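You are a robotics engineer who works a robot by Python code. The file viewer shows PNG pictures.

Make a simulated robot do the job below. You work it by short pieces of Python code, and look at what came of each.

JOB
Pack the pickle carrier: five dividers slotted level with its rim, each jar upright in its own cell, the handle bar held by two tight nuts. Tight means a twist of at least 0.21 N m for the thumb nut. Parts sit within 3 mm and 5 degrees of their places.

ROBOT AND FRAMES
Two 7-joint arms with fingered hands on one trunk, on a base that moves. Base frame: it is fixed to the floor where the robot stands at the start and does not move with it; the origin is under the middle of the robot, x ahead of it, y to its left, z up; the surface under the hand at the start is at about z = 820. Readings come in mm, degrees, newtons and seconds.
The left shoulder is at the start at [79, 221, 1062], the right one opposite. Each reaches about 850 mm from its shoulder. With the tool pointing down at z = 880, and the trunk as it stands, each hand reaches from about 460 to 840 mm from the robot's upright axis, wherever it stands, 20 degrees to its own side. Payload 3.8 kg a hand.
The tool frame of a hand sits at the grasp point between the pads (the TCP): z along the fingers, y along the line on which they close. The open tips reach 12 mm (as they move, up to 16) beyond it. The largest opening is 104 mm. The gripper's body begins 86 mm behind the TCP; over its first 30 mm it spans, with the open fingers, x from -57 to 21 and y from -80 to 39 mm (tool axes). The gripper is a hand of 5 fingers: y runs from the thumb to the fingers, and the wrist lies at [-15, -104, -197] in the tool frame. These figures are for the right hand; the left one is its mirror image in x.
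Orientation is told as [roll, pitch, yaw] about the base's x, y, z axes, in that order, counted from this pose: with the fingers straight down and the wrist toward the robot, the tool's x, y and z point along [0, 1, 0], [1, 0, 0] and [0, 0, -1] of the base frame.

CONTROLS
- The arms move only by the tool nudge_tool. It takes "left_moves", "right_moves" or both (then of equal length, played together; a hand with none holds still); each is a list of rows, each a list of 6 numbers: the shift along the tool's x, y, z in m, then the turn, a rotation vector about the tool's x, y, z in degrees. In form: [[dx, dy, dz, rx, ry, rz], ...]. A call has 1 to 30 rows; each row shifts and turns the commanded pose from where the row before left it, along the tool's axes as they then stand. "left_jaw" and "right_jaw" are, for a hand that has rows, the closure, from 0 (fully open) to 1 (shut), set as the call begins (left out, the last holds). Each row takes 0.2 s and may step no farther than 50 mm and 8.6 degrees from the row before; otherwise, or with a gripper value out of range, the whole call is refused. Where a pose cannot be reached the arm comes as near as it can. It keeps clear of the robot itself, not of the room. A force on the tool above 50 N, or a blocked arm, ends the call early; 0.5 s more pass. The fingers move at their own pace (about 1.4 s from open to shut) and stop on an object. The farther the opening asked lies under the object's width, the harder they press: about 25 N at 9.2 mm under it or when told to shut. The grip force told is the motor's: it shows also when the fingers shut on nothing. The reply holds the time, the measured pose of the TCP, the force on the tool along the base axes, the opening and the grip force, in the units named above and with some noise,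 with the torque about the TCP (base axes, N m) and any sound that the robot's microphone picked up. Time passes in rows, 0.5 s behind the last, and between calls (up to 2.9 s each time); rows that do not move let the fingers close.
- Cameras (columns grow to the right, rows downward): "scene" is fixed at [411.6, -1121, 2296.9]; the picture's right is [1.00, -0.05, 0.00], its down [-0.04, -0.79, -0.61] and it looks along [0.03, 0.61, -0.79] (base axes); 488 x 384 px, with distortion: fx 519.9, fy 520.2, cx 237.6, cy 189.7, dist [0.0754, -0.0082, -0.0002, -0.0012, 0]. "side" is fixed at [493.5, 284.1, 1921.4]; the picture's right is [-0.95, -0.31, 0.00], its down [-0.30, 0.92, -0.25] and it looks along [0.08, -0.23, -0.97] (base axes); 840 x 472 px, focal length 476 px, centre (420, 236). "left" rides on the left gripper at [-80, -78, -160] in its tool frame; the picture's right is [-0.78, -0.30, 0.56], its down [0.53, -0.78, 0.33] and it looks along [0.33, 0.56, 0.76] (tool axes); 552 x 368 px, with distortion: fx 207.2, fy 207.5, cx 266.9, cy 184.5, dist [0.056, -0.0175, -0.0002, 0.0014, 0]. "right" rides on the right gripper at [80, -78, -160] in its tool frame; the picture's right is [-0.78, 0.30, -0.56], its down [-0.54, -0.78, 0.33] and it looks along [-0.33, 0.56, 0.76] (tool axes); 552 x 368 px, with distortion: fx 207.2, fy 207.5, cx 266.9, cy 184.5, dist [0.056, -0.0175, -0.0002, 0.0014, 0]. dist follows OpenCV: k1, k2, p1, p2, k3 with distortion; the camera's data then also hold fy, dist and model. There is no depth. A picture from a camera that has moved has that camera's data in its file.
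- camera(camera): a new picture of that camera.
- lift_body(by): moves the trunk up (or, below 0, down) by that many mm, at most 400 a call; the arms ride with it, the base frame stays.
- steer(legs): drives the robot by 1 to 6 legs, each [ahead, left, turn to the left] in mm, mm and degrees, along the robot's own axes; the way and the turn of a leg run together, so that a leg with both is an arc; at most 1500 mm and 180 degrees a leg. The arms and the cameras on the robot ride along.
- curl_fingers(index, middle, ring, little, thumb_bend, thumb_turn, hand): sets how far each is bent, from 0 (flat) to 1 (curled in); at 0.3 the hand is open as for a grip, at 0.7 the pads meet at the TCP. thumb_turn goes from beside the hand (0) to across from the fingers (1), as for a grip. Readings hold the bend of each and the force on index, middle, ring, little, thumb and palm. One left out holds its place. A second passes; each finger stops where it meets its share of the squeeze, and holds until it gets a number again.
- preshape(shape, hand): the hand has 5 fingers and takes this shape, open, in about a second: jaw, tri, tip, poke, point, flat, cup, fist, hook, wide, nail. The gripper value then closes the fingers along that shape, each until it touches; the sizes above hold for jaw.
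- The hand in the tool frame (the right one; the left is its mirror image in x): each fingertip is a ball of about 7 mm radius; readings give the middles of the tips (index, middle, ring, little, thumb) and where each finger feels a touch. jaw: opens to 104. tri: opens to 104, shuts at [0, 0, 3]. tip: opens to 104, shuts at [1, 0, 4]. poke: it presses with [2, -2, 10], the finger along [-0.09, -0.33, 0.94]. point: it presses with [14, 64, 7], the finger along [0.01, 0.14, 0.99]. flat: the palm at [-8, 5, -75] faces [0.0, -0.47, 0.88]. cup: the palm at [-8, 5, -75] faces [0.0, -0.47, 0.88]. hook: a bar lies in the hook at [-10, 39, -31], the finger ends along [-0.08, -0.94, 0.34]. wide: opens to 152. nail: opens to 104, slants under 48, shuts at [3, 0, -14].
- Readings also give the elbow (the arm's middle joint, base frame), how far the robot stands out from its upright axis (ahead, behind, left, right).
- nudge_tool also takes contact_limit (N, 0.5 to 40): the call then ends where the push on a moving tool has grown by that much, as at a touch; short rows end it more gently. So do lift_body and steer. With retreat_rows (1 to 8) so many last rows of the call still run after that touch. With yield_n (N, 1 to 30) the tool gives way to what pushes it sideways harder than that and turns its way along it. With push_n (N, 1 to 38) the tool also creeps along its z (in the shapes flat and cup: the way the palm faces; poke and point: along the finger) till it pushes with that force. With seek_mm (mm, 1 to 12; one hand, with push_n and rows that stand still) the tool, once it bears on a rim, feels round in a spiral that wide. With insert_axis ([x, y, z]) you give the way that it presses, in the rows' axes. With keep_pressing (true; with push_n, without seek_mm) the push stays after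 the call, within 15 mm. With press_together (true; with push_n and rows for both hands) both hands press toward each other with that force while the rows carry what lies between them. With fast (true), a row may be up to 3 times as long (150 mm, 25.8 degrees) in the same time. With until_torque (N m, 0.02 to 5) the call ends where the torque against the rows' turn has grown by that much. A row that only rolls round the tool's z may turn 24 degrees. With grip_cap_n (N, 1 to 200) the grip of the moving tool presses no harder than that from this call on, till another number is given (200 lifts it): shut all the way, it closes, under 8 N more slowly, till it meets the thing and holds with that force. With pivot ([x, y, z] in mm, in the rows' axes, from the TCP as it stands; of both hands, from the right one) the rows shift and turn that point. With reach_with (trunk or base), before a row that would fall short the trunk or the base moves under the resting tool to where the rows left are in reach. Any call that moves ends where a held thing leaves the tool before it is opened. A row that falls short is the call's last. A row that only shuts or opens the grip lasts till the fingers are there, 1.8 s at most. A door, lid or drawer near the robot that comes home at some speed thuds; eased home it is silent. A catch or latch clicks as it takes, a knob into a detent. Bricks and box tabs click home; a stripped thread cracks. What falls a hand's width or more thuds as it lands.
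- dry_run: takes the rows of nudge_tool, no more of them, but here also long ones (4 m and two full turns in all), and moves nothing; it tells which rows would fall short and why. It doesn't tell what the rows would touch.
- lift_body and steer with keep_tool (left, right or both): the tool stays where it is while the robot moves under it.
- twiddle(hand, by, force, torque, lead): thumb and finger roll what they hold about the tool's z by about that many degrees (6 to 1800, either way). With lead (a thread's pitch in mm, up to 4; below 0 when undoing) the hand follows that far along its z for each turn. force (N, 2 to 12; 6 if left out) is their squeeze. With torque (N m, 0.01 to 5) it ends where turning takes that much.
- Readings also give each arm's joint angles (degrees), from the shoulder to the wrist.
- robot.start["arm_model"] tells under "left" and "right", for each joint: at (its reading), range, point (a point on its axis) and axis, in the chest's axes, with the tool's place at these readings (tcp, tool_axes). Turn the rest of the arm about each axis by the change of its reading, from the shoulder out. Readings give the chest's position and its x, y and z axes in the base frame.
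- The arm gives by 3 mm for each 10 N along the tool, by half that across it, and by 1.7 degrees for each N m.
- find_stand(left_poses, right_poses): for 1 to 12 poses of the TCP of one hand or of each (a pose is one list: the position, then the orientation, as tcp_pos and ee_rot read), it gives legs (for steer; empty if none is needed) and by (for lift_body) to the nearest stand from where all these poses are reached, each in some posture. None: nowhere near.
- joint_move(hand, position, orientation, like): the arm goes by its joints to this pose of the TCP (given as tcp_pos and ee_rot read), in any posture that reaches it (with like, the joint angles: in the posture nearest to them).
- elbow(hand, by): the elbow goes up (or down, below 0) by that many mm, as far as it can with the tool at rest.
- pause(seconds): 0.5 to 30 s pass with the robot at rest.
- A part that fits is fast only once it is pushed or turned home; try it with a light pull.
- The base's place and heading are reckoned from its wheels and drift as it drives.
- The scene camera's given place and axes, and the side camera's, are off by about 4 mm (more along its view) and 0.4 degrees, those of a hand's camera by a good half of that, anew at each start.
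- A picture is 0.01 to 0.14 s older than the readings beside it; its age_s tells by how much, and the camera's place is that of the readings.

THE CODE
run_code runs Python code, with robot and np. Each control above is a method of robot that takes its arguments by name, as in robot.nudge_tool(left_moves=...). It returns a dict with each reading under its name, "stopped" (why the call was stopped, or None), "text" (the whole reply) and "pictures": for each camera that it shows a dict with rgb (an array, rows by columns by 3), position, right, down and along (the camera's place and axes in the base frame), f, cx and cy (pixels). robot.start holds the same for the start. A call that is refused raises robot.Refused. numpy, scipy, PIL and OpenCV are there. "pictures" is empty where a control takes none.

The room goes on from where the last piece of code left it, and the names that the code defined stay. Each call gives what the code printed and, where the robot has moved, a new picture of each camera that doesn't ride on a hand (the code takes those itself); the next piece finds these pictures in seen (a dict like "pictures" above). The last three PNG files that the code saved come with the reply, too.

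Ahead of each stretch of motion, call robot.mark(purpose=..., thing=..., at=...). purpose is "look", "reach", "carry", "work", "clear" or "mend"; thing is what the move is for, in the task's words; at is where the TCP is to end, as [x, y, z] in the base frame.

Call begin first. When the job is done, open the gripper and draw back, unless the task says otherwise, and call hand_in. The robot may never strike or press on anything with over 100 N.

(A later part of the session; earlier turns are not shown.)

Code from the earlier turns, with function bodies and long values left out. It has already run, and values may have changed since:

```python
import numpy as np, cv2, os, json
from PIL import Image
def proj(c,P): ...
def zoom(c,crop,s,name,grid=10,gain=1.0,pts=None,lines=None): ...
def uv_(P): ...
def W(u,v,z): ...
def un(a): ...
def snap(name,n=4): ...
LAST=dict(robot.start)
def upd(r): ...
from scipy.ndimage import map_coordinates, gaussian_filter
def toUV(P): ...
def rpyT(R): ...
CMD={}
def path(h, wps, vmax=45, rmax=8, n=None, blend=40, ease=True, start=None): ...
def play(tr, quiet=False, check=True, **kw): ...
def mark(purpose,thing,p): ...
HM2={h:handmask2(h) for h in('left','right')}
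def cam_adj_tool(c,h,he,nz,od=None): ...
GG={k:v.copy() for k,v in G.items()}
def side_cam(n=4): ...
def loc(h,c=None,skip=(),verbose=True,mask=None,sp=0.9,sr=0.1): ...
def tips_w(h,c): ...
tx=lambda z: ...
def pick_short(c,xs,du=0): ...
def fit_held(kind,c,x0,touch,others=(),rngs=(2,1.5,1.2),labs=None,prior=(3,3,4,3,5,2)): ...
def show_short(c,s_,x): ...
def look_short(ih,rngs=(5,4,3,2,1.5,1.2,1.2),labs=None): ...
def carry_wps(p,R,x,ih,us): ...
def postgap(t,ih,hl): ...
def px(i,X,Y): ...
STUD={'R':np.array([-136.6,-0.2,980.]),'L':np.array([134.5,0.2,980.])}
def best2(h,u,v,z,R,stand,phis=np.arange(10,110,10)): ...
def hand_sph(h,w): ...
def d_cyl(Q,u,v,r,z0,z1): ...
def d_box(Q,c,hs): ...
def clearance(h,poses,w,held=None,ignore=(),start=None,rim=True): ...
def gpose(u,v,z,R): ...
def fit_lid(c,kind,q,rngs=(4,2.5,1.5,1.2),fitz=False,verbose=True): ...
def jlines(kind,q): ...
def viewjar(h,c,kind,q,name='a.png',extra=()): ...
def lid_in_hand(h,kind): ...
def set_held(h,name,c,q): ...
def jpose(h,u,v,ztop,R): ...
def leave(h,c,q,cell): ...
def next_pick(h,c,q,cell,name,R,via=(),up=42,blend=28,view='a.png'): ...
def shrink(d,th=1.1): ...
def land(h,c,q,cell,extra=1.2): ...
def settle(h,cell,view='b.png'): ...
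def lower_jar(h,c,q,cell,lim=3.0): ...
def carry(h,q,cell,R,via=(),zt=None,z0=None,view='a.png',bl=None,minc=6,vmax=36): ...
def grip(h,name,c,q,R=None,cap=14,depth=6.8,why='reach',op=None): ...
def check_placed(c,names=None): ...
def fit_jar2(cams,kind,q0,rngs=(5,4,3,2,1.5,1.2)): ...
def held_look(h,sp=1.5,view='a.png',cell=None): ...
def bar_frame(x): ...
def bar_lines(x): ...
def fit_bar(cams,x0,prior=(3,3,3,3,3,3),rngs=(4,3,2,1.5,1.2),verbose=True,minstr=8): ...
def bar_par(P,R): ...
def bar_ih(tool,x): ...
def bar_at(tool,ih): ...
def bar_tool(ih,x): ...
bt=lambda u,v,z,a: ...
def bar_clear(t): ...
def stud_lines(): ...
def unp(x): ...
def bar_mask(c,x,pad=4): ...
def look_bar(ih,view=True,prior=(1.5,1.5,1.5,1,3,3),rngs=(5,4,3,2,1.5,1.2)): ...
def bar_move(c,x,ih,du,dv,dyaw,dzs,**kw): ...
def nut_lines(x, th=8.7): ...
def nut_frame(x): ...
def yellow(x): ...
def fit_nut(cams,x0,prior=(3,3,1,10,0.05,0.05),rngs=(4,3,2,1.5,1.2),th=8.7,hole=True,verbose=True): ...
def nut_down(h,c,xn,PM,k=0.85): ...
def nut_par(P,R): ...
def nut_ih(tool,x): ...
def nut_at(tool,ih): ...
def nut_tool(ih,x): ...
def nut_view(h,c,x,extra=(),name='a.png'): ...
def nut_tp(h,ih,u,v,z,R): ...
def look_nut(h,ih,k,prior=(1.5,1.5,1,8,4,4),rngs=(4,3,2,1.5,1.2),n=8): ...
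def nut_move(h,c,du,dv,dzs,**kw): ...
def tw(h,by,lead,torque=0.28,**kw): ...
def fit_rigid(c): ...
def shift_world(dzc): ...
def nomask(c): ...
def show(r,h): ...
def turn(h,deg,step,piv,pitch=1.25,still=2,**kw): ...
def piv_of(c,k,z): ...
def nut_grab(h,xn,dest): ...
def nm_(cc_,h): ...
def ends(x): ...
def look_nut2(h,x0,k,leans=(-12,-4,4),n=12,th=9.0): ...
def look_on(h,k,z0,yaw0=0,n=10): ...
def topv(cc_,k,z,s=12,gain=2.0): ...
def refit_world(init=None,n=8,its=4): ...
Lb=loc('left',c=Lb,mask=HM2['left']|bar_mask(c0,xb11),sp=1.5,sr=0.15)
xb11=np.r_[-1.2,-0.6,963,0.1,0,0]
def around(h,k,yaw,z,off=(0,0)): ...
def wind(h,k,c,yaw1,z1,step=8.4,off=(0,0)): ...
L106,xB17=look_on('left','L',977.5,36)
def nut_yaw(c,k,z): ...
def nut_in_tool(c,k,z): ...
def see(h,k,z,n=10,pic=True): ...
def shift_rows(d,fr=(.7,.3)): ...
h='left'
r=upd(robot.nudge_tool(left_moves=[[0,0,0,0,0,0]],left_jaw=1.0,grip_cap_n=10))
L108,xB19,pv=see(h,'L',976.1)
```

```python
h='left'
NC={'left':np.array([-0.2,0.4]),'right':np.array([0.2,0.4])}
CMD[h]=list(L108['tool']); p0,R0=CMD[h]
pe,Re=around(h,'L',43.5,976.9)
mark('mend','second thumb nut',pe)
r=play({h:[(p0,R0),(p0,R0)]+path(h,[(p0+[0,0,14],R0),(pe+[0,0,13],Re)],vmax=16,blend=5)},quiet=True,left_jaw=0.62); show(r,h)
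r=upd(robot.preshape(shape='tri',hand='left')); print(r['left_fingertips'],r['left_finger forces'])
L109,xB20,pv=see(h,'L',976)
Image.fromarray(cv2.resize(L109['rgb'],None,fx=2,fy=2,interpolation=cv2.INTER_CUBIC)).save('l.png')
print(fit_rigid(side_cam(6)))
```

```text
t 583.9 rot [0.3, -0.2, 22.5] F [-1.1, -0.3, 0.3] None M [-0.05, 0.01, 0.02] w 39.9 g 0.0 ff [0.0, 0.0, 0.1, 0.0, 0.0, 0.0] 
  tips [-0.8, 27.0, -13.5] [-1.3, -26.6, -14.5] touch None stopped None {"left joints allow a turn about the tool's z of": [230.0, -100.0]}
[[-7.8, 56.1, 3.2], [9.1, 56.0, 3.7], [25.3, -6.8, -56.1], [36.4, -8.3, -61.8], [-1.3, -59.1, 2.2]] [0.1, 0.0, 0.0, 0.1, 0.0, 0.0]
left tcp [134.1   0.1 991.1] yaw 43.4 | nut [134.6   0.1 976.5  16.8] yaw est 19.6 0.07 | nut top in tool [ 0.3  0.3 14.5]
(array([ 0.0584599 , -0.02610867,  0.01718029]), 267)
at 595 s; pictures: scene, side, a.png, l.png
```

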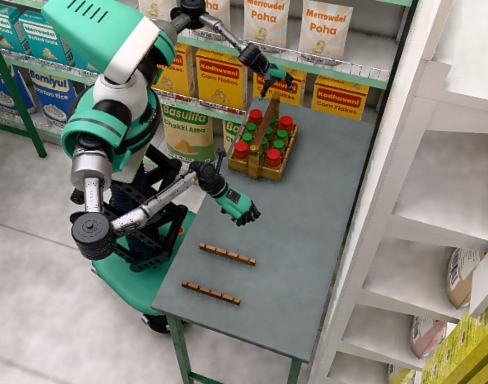

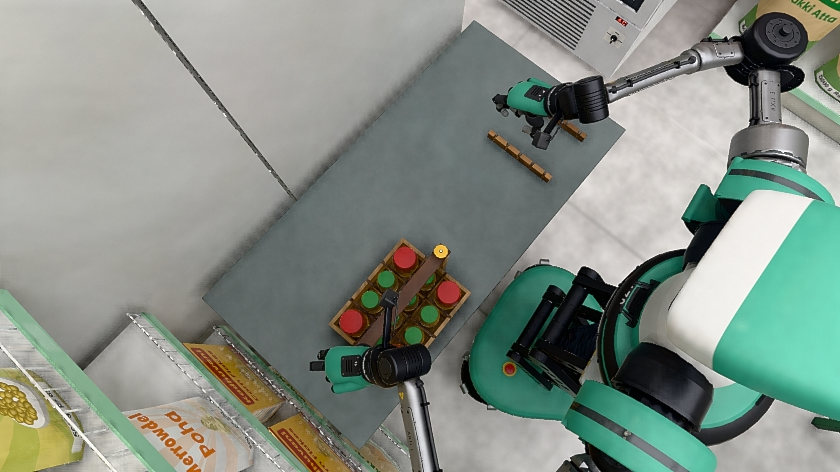

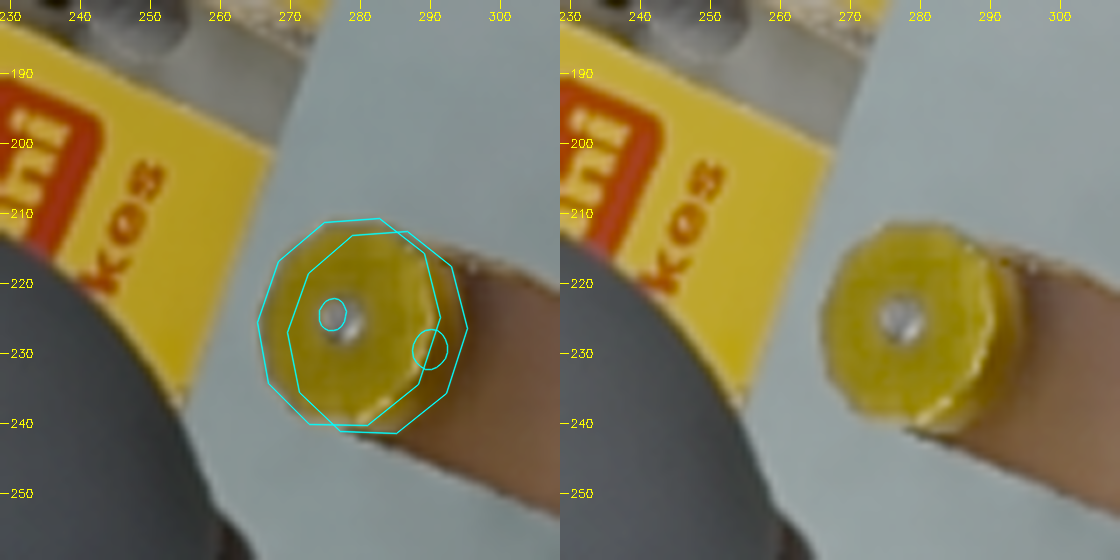

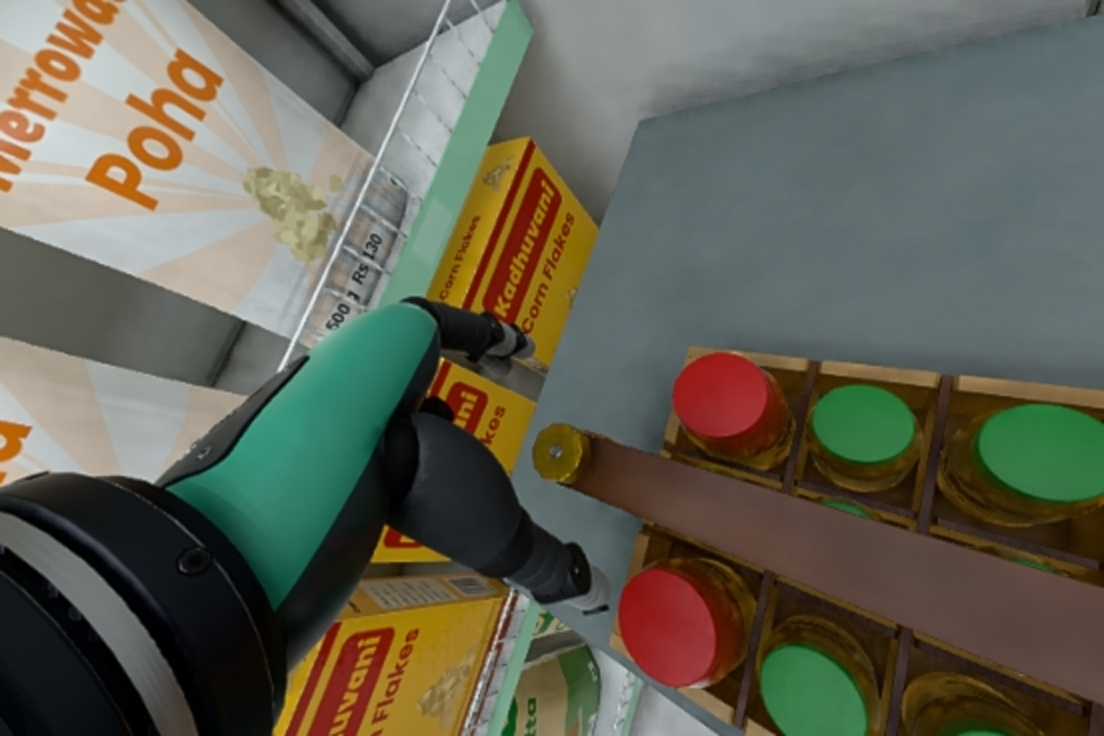

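```python
h='left'
mark('work','second thumb nut',around(h,'L',-64,976.6)[0])
r=upd(robot.nudge_tool(left_moves=shift_rows([0.3,-0.1,13.2],(.15,.3,.3,.18,.07)),left_jaw=0.6)); show(r,h); print(r['left_fingertips'])
L110,xB21,pv=see(h,'L',976,n=6)
```

```text
t 596.8 rot [0.3, -0.2, 22.5] F [0.4, -1.0, 0.4] None M [0.03, -0.02, 0.04] w 41.1 g 0.1 ff [0.0, 0.0, 0.0, 0.0, 0.1, 0.0] 
  tips [-9.4, 27.0, 3.5] [-0.5, -28.5, 2.4] touch None stopped None {"left joints allow a turn about the tool's z of": [230.0, -100.0]}
[[-9.4, 27.0, 3.5], [7.4, 27.0, 3.9], [25.3, -6.8, -56.1], [36.4, -8.3, -61.8], [-0.5, -28.5, 2.4]]
left tcp [135.   -0.4 976.2] yaw 43.4 | nut [134.5   0.2 976.5  13. ] yaw est 11.6 0.11 | nut top in tool [-0.8  0.1 -0.3]
at 597 s; pictures: scene, side, a.png
```

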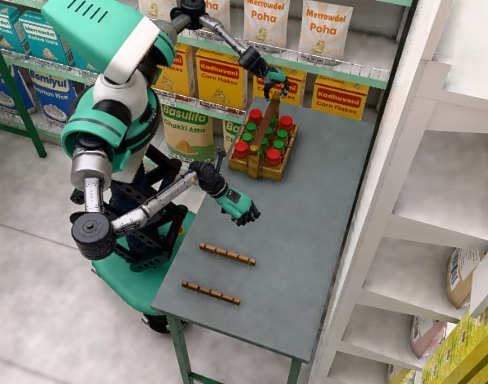

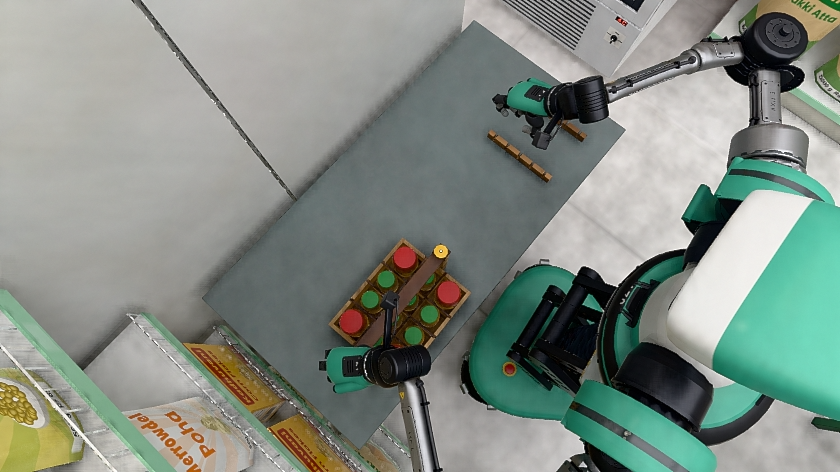

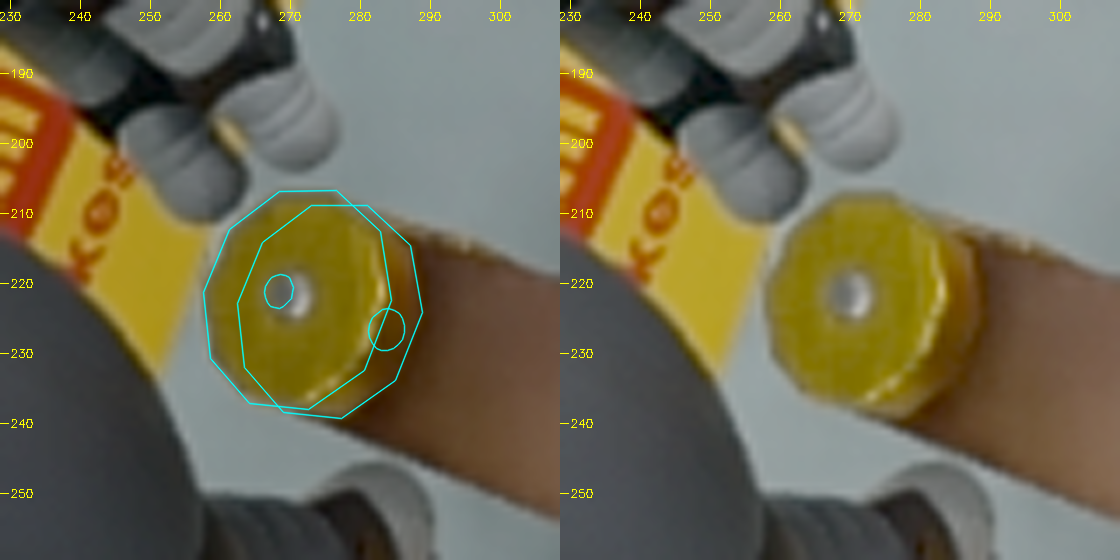

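```python
h='left'
r=upd(robot.nudge_tool(left_moves=[[0,0,-0.0005,0,0,0],[0,0,0,0,0,0]],left_jaw=1.0,grip_cap_n=10)); show(r,h); print(r['left_fingertips'])
t=r['left_touch']; ok=all(t[i] is not None and t[i][2]<6.5 for i in(0,1,4)) and r['left_grip_width']<30 and np.linalg.norm(r['left_wrist_force'])<5
print('ok',ok)
def stroke(h,deg,piv,step=8,dz=0,**kw):
    n=int(np.ceil(abs(deg)/step)); w=np.ones(n+1); w[0]=.5; w[-1]=.5; w/=w.sum()
    rows=[[0,0,float(dz*f/1000),0,0,float(deg*f)] for f in w]
    r=upd(robot.nudge_tool(**{h+'_moves':rows},pivot=[float(v) for v in piv],**kw)); show(r,h); return r
if ok:
    r=stroke(h,108,[-0.8,0.1,3],until_torque=0.2,contact_limit=7)
L111,xB22,pv=see(h,'L',976,n=6)
```

```text
t 598.4 rot [0.3, -0.2, 22.5] F [0.2, -0.2, -0.5] None M [0.0, 0.0, 0.01] w 22.2 g 6.9 ff [4.5, 2.2, 0.1, 0.0, 6.3, 0.0] 
  tips [-8.8, 18.3, 4.0] [-0.6, -19.9, 2.9] touch [[-5.6, 14.4, 3.9], [5.8, 11.9, 4.4], None, None, [0.0, -13.8, 2.6]] stopped None {"left joints allow a turn about the tool's z of": [230.0, -100.0]}
[[-8.8, 18.3, 4.0], [8.2, 16.4, 3.7], [24.5, -7.5, -59.5], [35.9, -8.1, -65.5], [-0.6, -19.9, 2.9]]
ok True
t 600.6 rot [0.7, 0.1, -21.5] F [2.0, 1.0, 0.2] None M [0.02, -0.01, 0.14] w 19.9 g 10.1 ff [7.1, 4.6, 0.1, 0.0, 8.0, 0.1] 
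  tips [-7.9, 19.2, 3.1] [-0.7, -17.5, 2.8] touch [[-7.8, 13.8, 4.1], [5.2, 9.3, 3.3], None, None, [-0.3, -12.8, 3.0]] stopped stopped in row 7 (left hand): the force on the tool changed by as much as was asked; the commanded pose now lies on the row's line, as far along as the tool got {"left joints allow a turn about the tool's z of": [190.0, -140.0], 'stopped in row 7 (left hand)': "the force on the tool changed by as much as was asked; the commanded pose now lies on the row's line, as far along as the tool got"}
left tcp [136.2  -0.3 978.1] yaw -0.5 | nut [134.4   0.4 976.7   2.7] yaw est 1.1 0.16 | nut top in tool [-1.9  0.7  1.3]
at 601 s; pictures: scene, side, a.png
```

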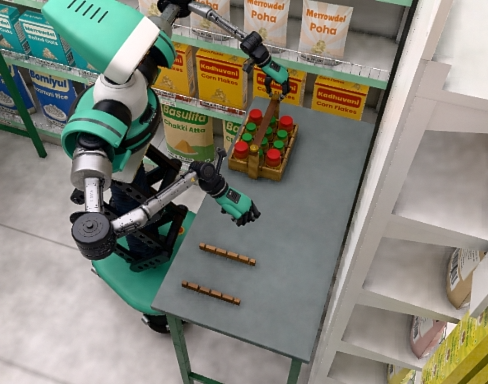

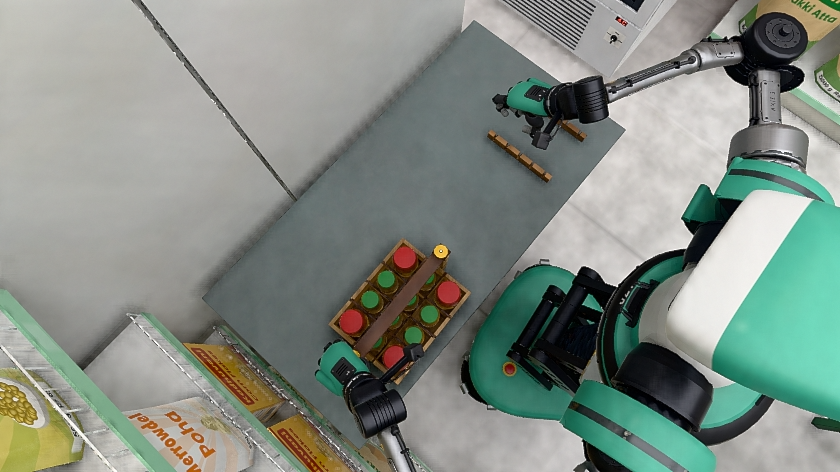

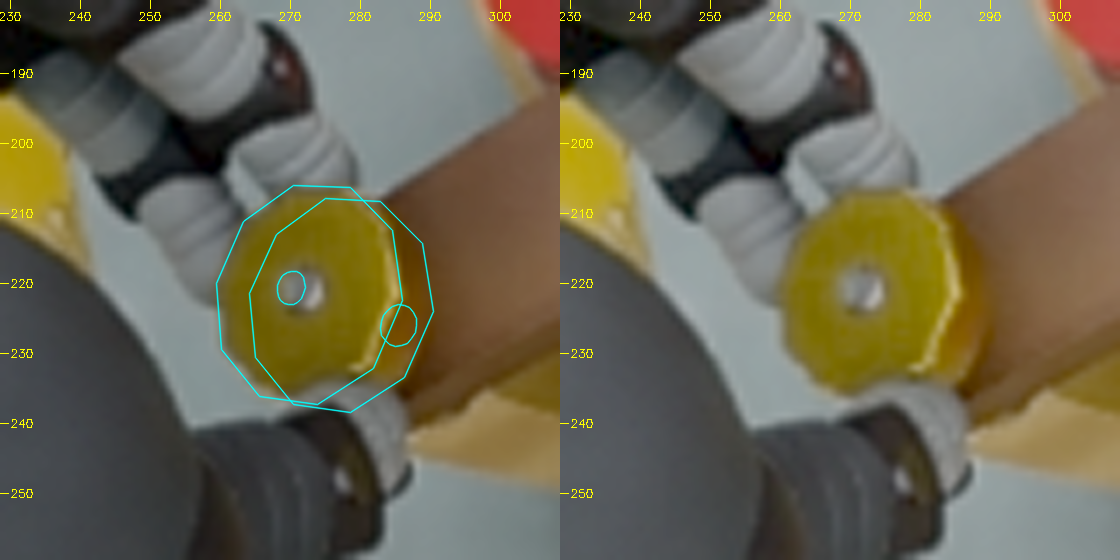

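```python
h='left'
r=stroke(h,64,[-1.5,0.5,3],step=4,dz=0.6,until_torque=0.13,contact_limit=11); print(r['left_fingertips'],uv_(r['left_elbow']))
L112,xB23,pv=see(h,'L',976,n=6)
print(fit_rigid(side_cam(4)))
```

```text
t 604.0 rot [1.4, -0.3, -61.6] F [4.1, 0.1, -1.1] None M [-0.05, -0.13, 0.24] w 16.7 g 9.9 ff [12.0, 0.3, 0.0, 0.0, 7.5, 0.1] 
  tips [-8.1, 19.5, 4.7] [-0.5, -17.4, 2.4] touch [[-11.7, 19.3, 10.2], None, None, None, [-2.1, -11.1, 2.9]] stopped stopped in row 12 (left hand): the torque grew by the amount asked; the commanded pose is now the measured one {"left joints allow a turn about the tool's z of": [150.0, -180.0], 'stopped in row 12 (left hand)': 'the torque grew by the amount asked; the commanded pose is now the measured one'}
[[-8.1, 19.5, 4.7], [9.0, 12.7, 3.6], [24.3, -4.2, -64.6], [36.5, -6.5, -70.1], [-0.5, -17.4, 2.4]] [ 252.2 -408.1 1194.6]
left tcp [139.8   3.9 979.1] yaw -40.7 | nut [134.2   0.4 976.5   3.3] yaw est 5.7 0.13 | nut top in tool [-6.6  1.   2.4]
(array([ 0.00641641, -0.04626479,  0.03221413]), 301)
at 604 s; pictures: scene, side, a.png
```

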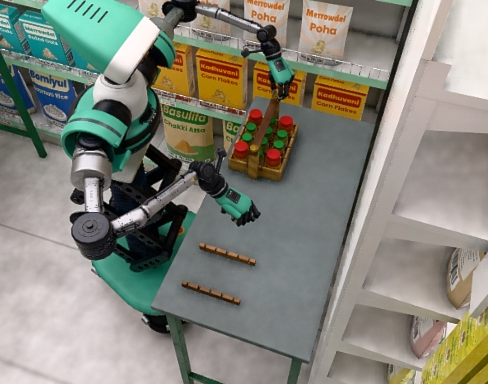

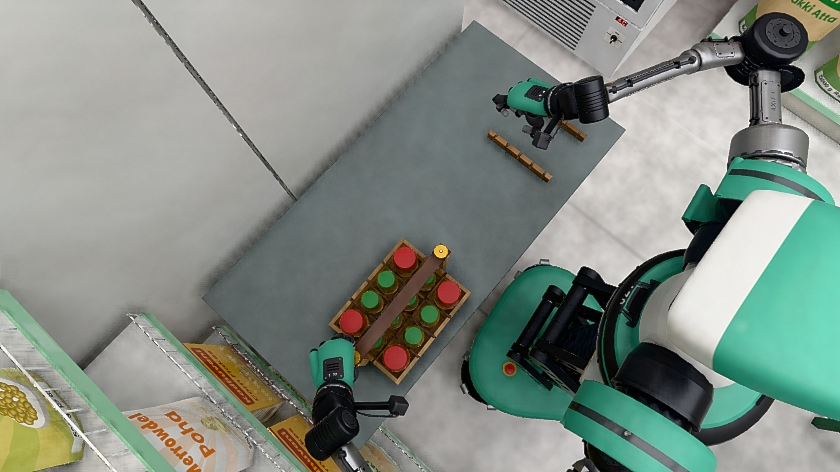

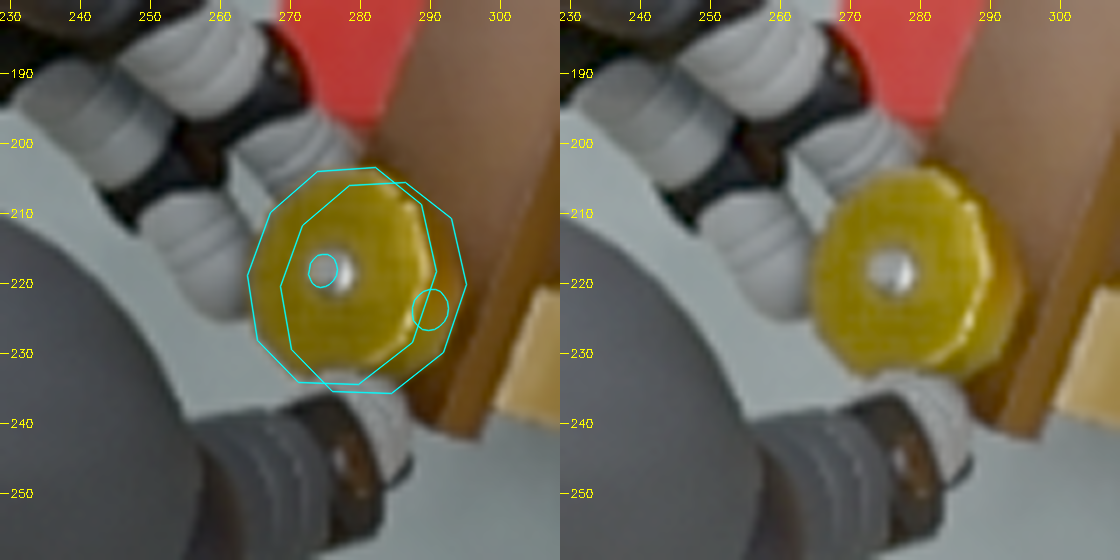

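```python
h='left'
r=upd(robot.nudge_tool(left_moves=[[0,0,0,0,0,0]],left_jaw=0.64)); show(r,h); print(r['left_tcp_pos'])
L113,xB24,pv=see(h,'L',976.3,n=6)
```

```text
t 606.1 rot [1.4, -0.3, -61.6] F [-0.3, 0.8, 1.1] [0.96, -0.31, -0.26] M [0.0, -0.01, -0.02] w 37.9 g 0.0 ff [0.1, 0.0, 0.0, 0.0, 0.1, 0.0] 
  tips [-9.4, 25.2, 4.1] [-0.8, -27.1, 2.9] touch None stopped None {"left joints allow a turn about the tool's z of": [150.0, -180.0]}
[622.2, 330.3, 980.2]
left tcp [140.4   3.5 979.5] yaw -40.7 | nut [134.2   0.3 976.9  32.8] yaw est 32.6 0.15 | nut top in tool [-6.9  1.6  2.4]
at 606 s; pictures: scene, side, a.png
```

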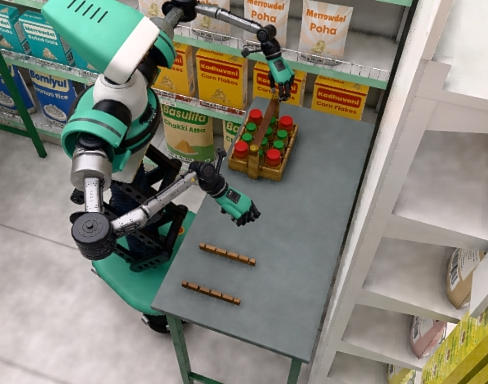

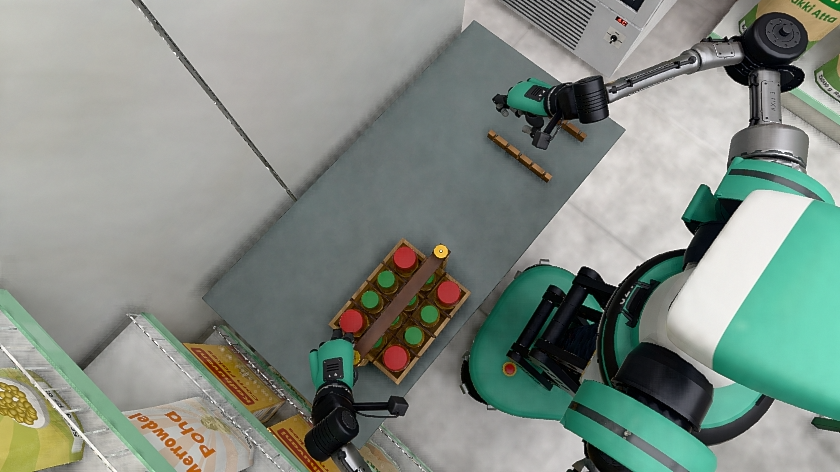

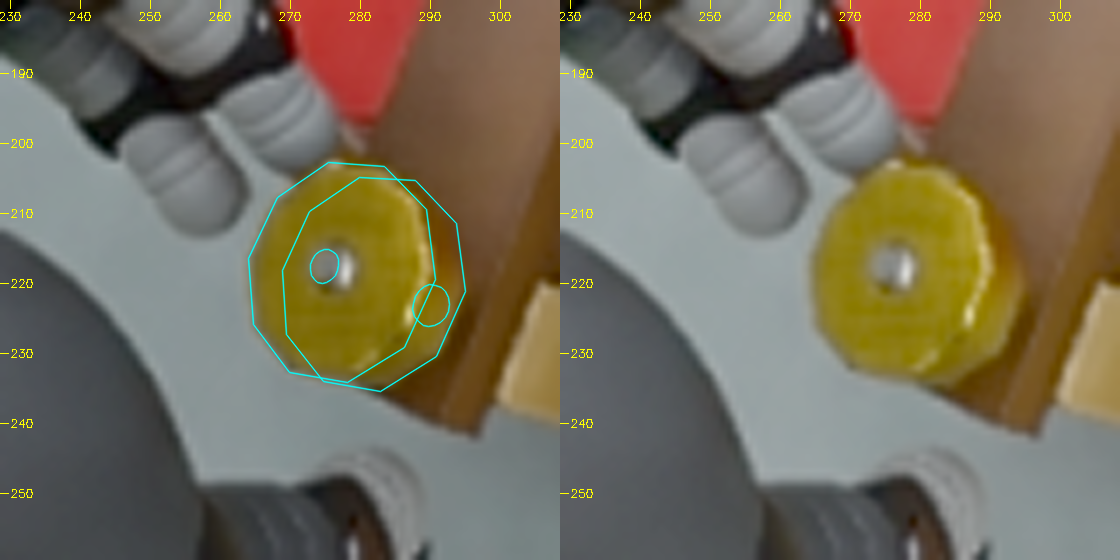

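```python
h='left'
CMD[h]=list(L113['tool']); tr=wind(h,'L',L113,-58,980.5,step=6)
mark('look','handle bar',tr[-1][0]-[0,0,4])
r=play({h:tr},quiet=True); show(r,h)
r=upd(robot.nudge_tool(left_moves=[[0,0,0.001,0,0,0]]*9,contact_limit=2.5)); show(r,h); print(r['left_tcp_pos'],r['left_fingertips'])
L114,xB25,pv=see(h,'L',976.3,n=8)
print(toUV(tips_w(h,L114)[[0,1,4]]))
if r.get('left_touch') and r['left_touch'][0]: p,R=L114['tool']; print('touch world',uv_(p+R@np.array(r['left_touch'][0])))
```

```text
t 607.1 rot [-0.3, -0.1, -79.1] F [1.1, 0.5, 0.3] None M [-0.01, 0.01, 0.0] w 37.9 g 0.1 ff [0.1, 0.0, 0.1, 0.1, 0.0, 0.0] 
  tips [-9.4, 25.2, 4.1] [-0.8, -27.1, 2.9] touch None stopped None {"left joints allow a turn about the tool's z of": [130.0, -200.0]}
t 608.9 rot [-0.4, -0.2, -79.0] F [-0.3, 0.1, 2.0] None M [-0.09, 0.01, 0.01] w 36.8 g 0.1 ff [2.7, 0.1, 0.0, 0.1, 0.0, 0.0] 
  tips [-8.9, 24.6, 3.8] [-0.8, -27.1, 2.9] touch [[-11.1, 26.9, 12.0], None, None, None, None] stopped stopped in row 6 (left hand): the force on the tool changed by as much as was asked; the commanded pose now lies on the row's line, as far along as the tool got {"left joints allow a turn about the tool's z of": [130.0, -200.0], 'stopped in row 6 (left hand)': "the force on the tool changed by as much as was asked; the commanded pose now lies on the row's line, as far along as the tool got"}
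[617.0, 326.6, 979.2] [[-8.9, 24.6, 3.8], [8.9, 25.8, 4.7], [25.2, -7.4, -56.1], [35.7, -8.3, -61.4], [-0.8, -27.1, 2.9]]
left tcp [133.7  -0.3 978.8] yaw -58.1 | nut [134.4   0.2 977.2  29. ] yaw est 26.4 0.12 | nut top in tool [ 0.8 -0.4  1.6]
[[108.10008991   5.12243366 975.1579261 ]
 [116.47387348  20.86861875 974.14431676]
 [156.28753365 -15.29253721 975.8715294 ]]
touch world [104.9   4.4 967. ]
at 609 s; pictures: scene, side, a.png
```

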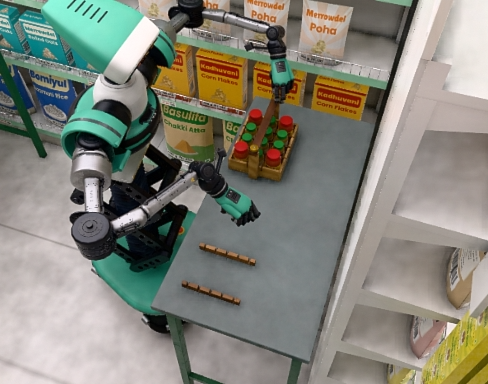

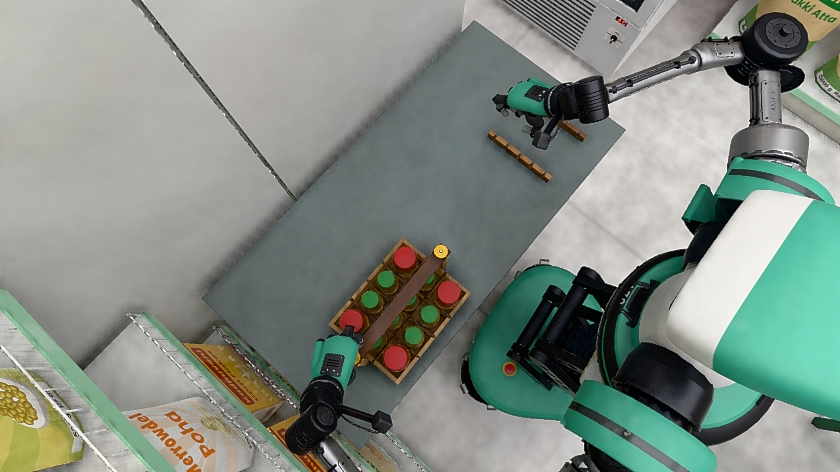

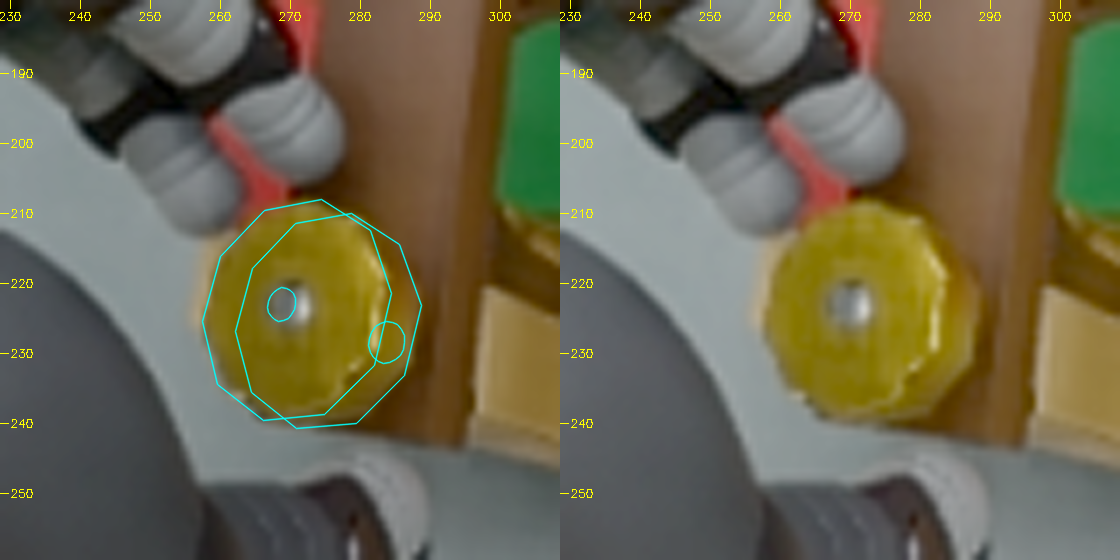

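```python
Image.fromarray(np.hstack([topv(cc_,'L',976.8,gain=1.7) for cc_ in(L110,L111,L114)])).save('b.png')
print([np.round(nut_yaw(cc_,'L',z),2).tolist() for cc_ in(L113,L114) for z in(976.3,977)])
```

```text
[[32.65, 0.15], [32.78, 0.14], [26.4, 0.12], [26.69, 0.13]]
at 609 s; pictures: b.png
```

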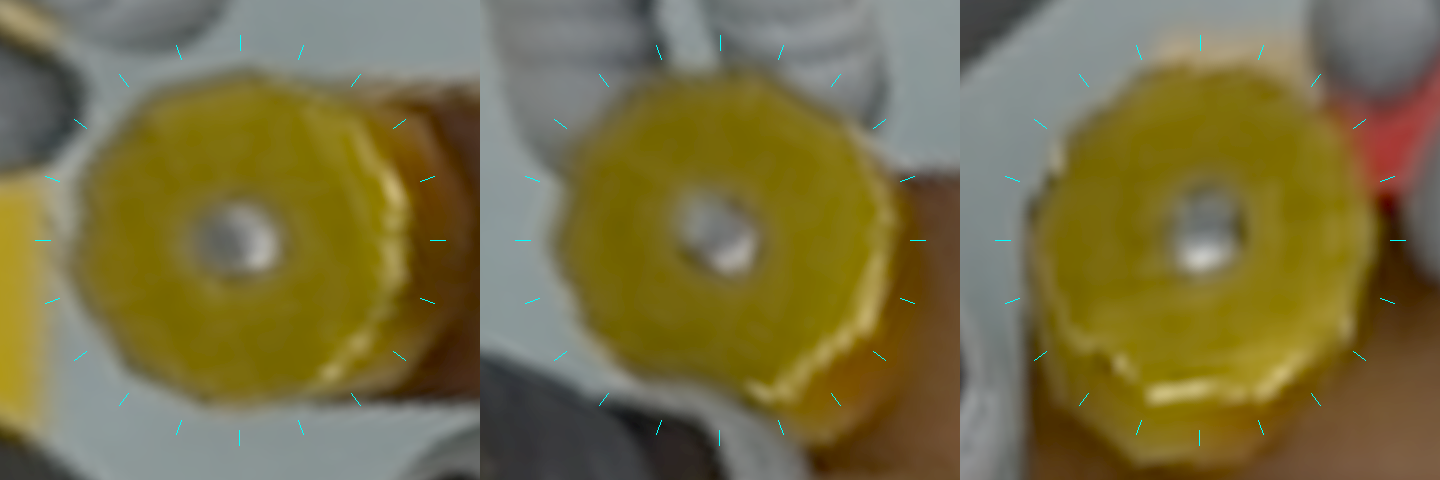

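```python
h='left'
NC={'left':np.array([-1.0,-0.5]),'right':np.array([1.0,-0.5])}
CMD[h]=list(L114['tool']); tr=wind(h,'L',L114,33,996,step=8.4)
p0=L114['tool'][0]; tr=[(np.r_[p[:2],min(996,p0[2]+3.5*(i+1))],R) for i,(p,R) in enumerate(tr)]
mark('reach','second thumb nut',around(h,'L',33,978)[0])
r=play({h:tr},quiet=True); show(r,h)
r=upd(robot.preshape(shape='tip',hand='left')); print(r['left_fingertips'],r['left_finger forces'])
L115,xB26,pv=see(h,'L',976.5,n=6)
```

```text
t 611.4 rot [-0.2, -0.2, 12.1] F [0.4, 0.1, -1.0] None M [-0.03, -0.02, 0.02] w 36.8 g 0.1 ff [0.0, 0.0, 0.1, 0.0, 0.0, 0.0] 
  tips [-8.9, 24.6, 3.8] [-0.8, -27.1, 2.9] touch None stopped None {"left joints allow a turn about the tool's z of": [220.0, -110.0]}
[[-0.5, 57.3, 2.5], [8.6, -3.9, -43.3], [25.2, -7.4, -56.1], [35.7, -8.3, -61.4], [-0.3, -58.9, 1.8]] [0.1, 0.1, 0.0, 0.0, 0.1, 0.0]
left tcp [135.7   2.5 994.5] yaw 32.8 | nut [134.6   0.1 976.2   1.2] yaw est 2.8 0.09 | nut top in tool [ 0.4 -2.6 18.3]
at 616 s; pictures: scene, side, a.png
```

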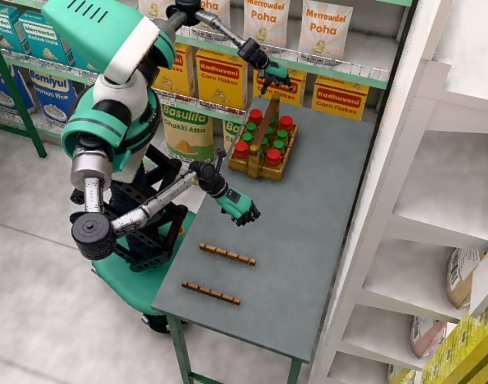

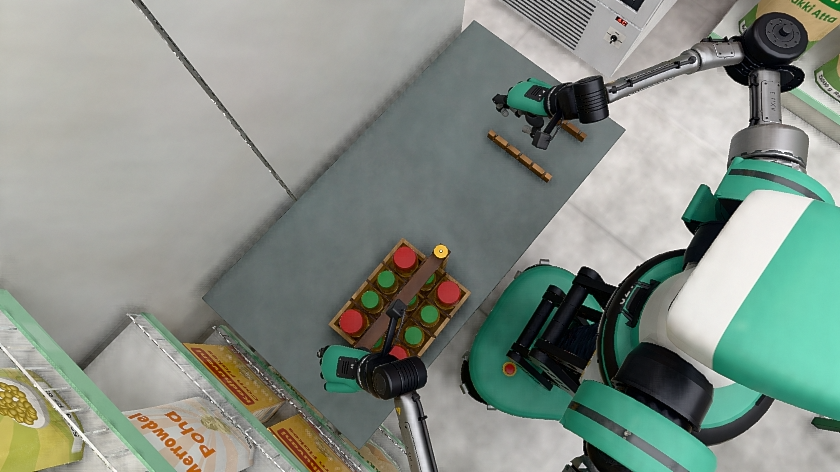

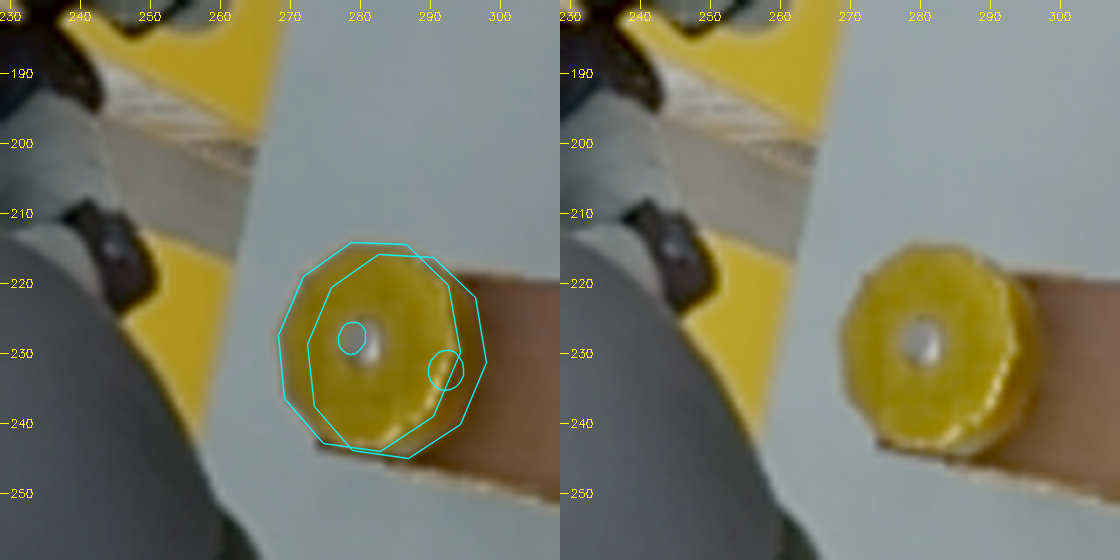

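```python
h='left'
r=upd(robot.nudge_tool(left_moves=shift_rows([1.1,-1.7,15.6],(.15,.3,.3,.18,.07)),left_jaw=0.64)); show(r,h)
L116,xB27,pv=see(h,'L',976.5,n=8)
print(np.round(toUV(tips_w(h,L116)[[0,4]]),1))
```

```text
t 619.1 rot [0.0, -0.1, 11.9] F [-0.4, 0.0, -0.3] None M [0.0, 0.01, 0.0] w 43.7 g 2.7 ff [0.0, 0.1, 0.0, 0.0, 0.1, 0.0] 
  tips [-0.3, 27.4, 2.3] [-0.1, -27.7, 3.1] touch None stopped None {"left joints allow a turn about the tool's z of": [220.0, -110.0]}
left tcp [135.2   0.1 979.2] yaw 32.8 | nut [134.6   0.2 976.4   3.3] yaw est 4.9 0.11 | nut top in tool [-0.5 -0.3  2.7]
[[149.7  23.3 976.9]
 [120.1 -23.1 976. ]]
at 619 s; pictures: scene, side, a.png
```

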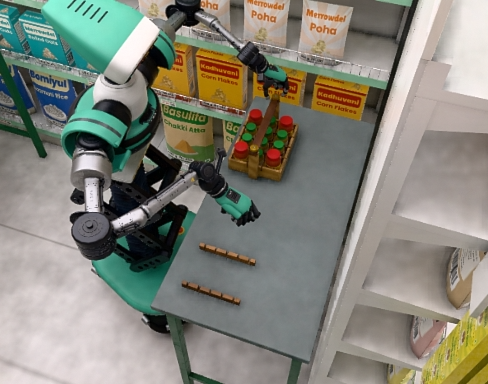

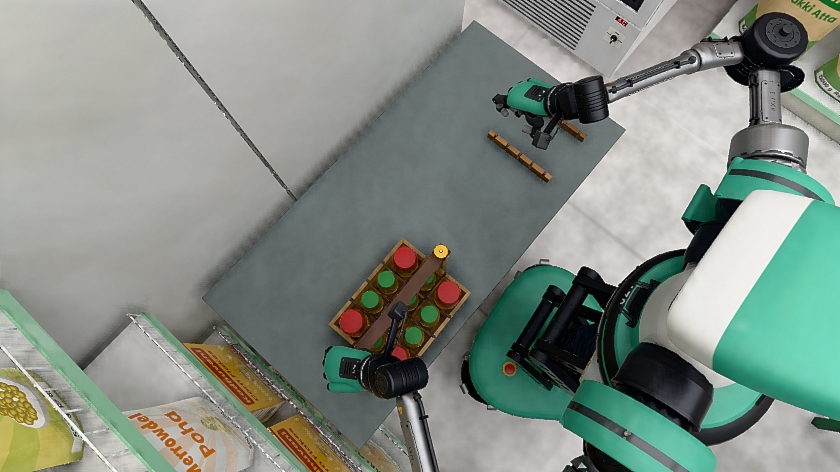

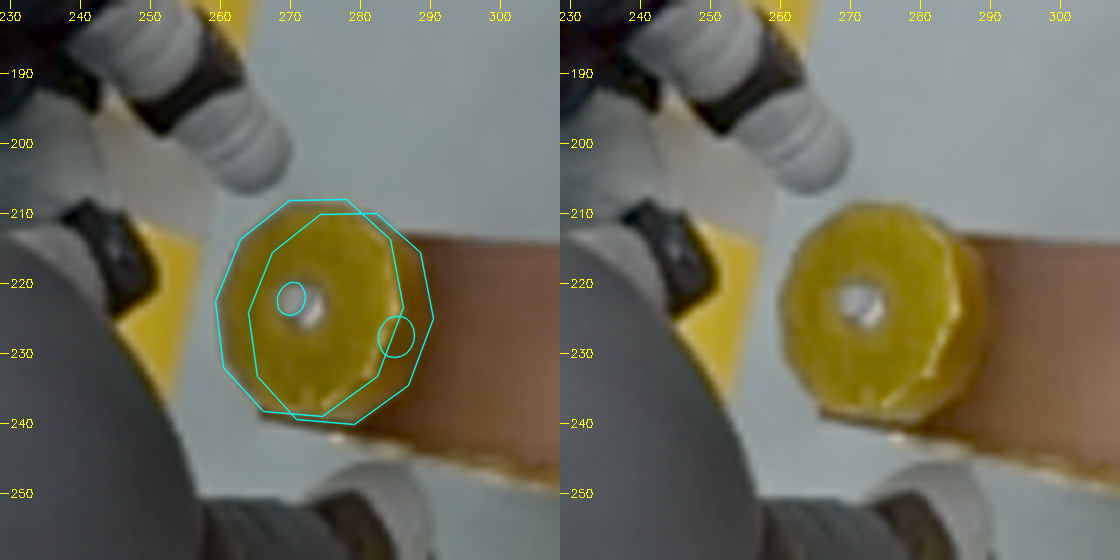

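```python
h='left'
mark('work','second thumb nut',around(h,'L',-30,977.3)[0])
r=upd(robot.nudge_tool(left_moves=shift_rows([0,0,1.7]),left_jaw=0.7)); show(r,h); print(r['left_tcp_pos'])
r=upd(robot.nudge_tool(left_moves=[[0,0,0,0,0,0]],left_jaw=1.0,grip_cap_n=16)); show(r,h); print(r['left_tcp_pos'])
L117,xB28,pv=see(h,'L',976.5,n=6)
print(np.round(toUV(tips_w(h,L117)[[0,4]]),1))
```

```text
t 620.1 rot [0.0, -0.1, 11.9] F [-0.9, -0.2, 0.4] None M [-0.02, -0.01, 0.01] w 30.4 g 0.2 ff [0.0, 0.1, 0.0, 0.1, 0.3, 0.0] 
  tips [-1.5, 20.2, 4.0] [-0.4, -20.8, 2.7] touch [None, None, None, None, [0.8, -14.1, 3.3]] stopped None {"left joints allow a turn about the tool's z of": [220.0, -110.0]}
[615.8, 327.3, 978.2]
t 621.6 rot [0.0, -0.1, 11.8] F [-0.1, -1.4, 0.8] [0.05, -0.32, 0.05] M [0.02, -0.08, 0.03] w 23.3 g 15.3 ff [14.2, 0.0, 0.0, 0.0, 13.8, 0.0] 
  tips [-0.1, 17.2, 4.2] [-1.3, -19.6, 2.6] touch [[-0.3, 14.1, 3.9], None, None, None, [-0.5, -14.3, 3.8]] stopped None {"left joints allow a turn about the tool's z of": [220.0, -110.0]}
[616.0, 327.6, 978.1]
left tcp [134.5  -0.2 977.6] yaw 32.7 | nut [134.5   0.3 976.2   3.6] yaw est 4.1 0.13 | nut top in tool [-0.3  0.4  1.4]
[[143.8  14.3 973.5]
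 [122.9 -16.  975. ]]
at 622 s; pictures: scene, side, a.png
```

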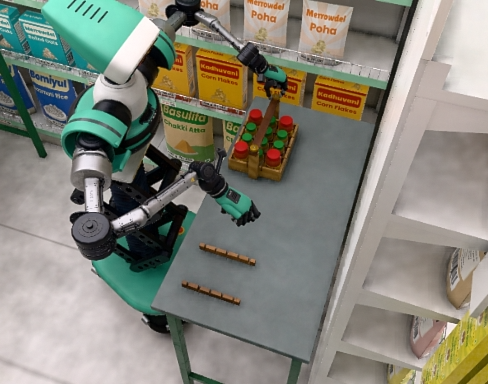

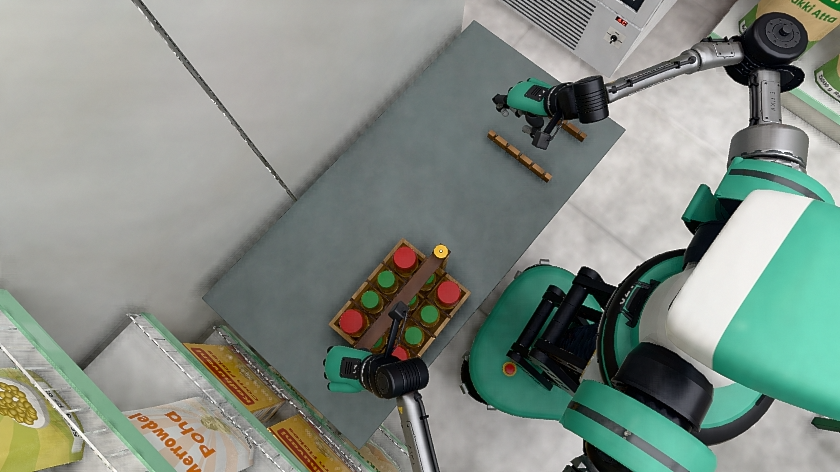

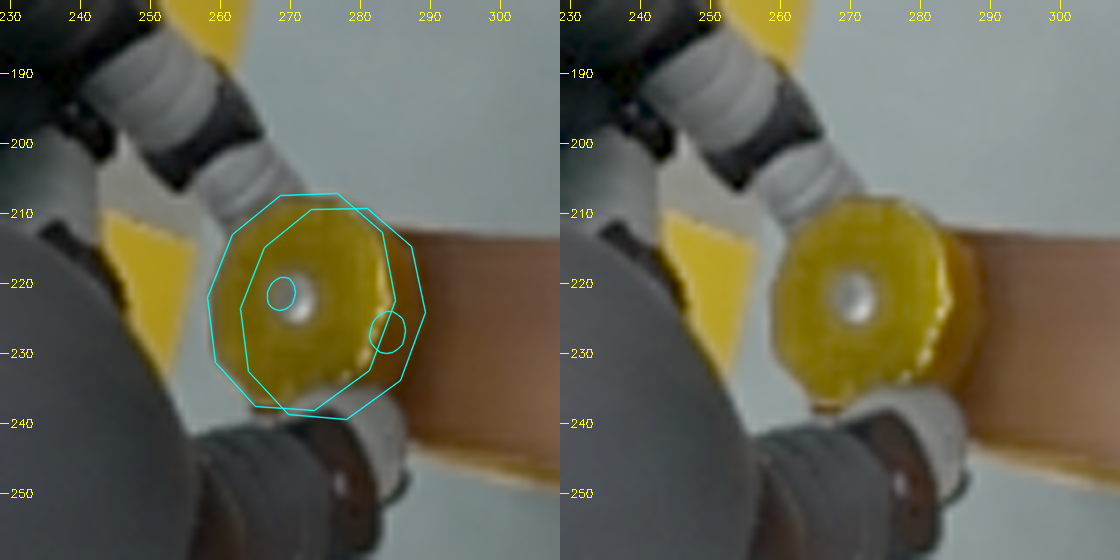

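```python
h='left'
r=stroke(h,56,[-0.3,0.2,3.5],step=3.5,dz=0,until_torque=0.26,contact_limit=12); print(r['left_tcp_pos'])
L118,xB29,pv=see(h,'L',976.3,n=6)
print(np.round(toUV(tips_w(h,L118)[[0,4]]),1))
Image.fromarray(np.hstack([topv(cc_,'L',976.4,gain=1.7) for cc_ in(L116,L117,L118)])).save('b.png')
```

```text
t 626.1 rot [1.0, -0.2, -25.1] F [9.8, 5.6, 0.0] None M [0.01, 0.0, 0.0] w 15.7 g 15.9 ff [9.9, 0.0, 0.0, 0.1, 2.9, 0.0] 
  tips [-1.8, 7.3, 0.8] [0.7, 0.9, -3.3] touch [[-5.2, 4.2, 1.1], None, None, None, [-2.2, 0.7, -2.9]] stopped stopped in row 12 (left hand): the force on the tool changed by as much as was asked; the commanded pose now lies on the row's line, as far along as the tool got {"left joints allow a turn about the tool's z of": [190.0, -150.0], 'stopped in row 12 (left hand)': "the force on the tool changed by as much as was asked; the commanded pose now lies on the row's line, as far along as the tool got"}
[625.8, 337.1, 977.5]
left tcp [146.7   5.8 977.4] yaw -4.6 | nut [134.5   0.4 976.4  35. ] yaw est 34.0 0.18 | nut top in tool [-12.7  -4.5   0.8]
[[144.3  13.  976.6]
 [147.3   6.8 980.7]]
at 626 s; pictures: scene, side, a.png, b.png
```

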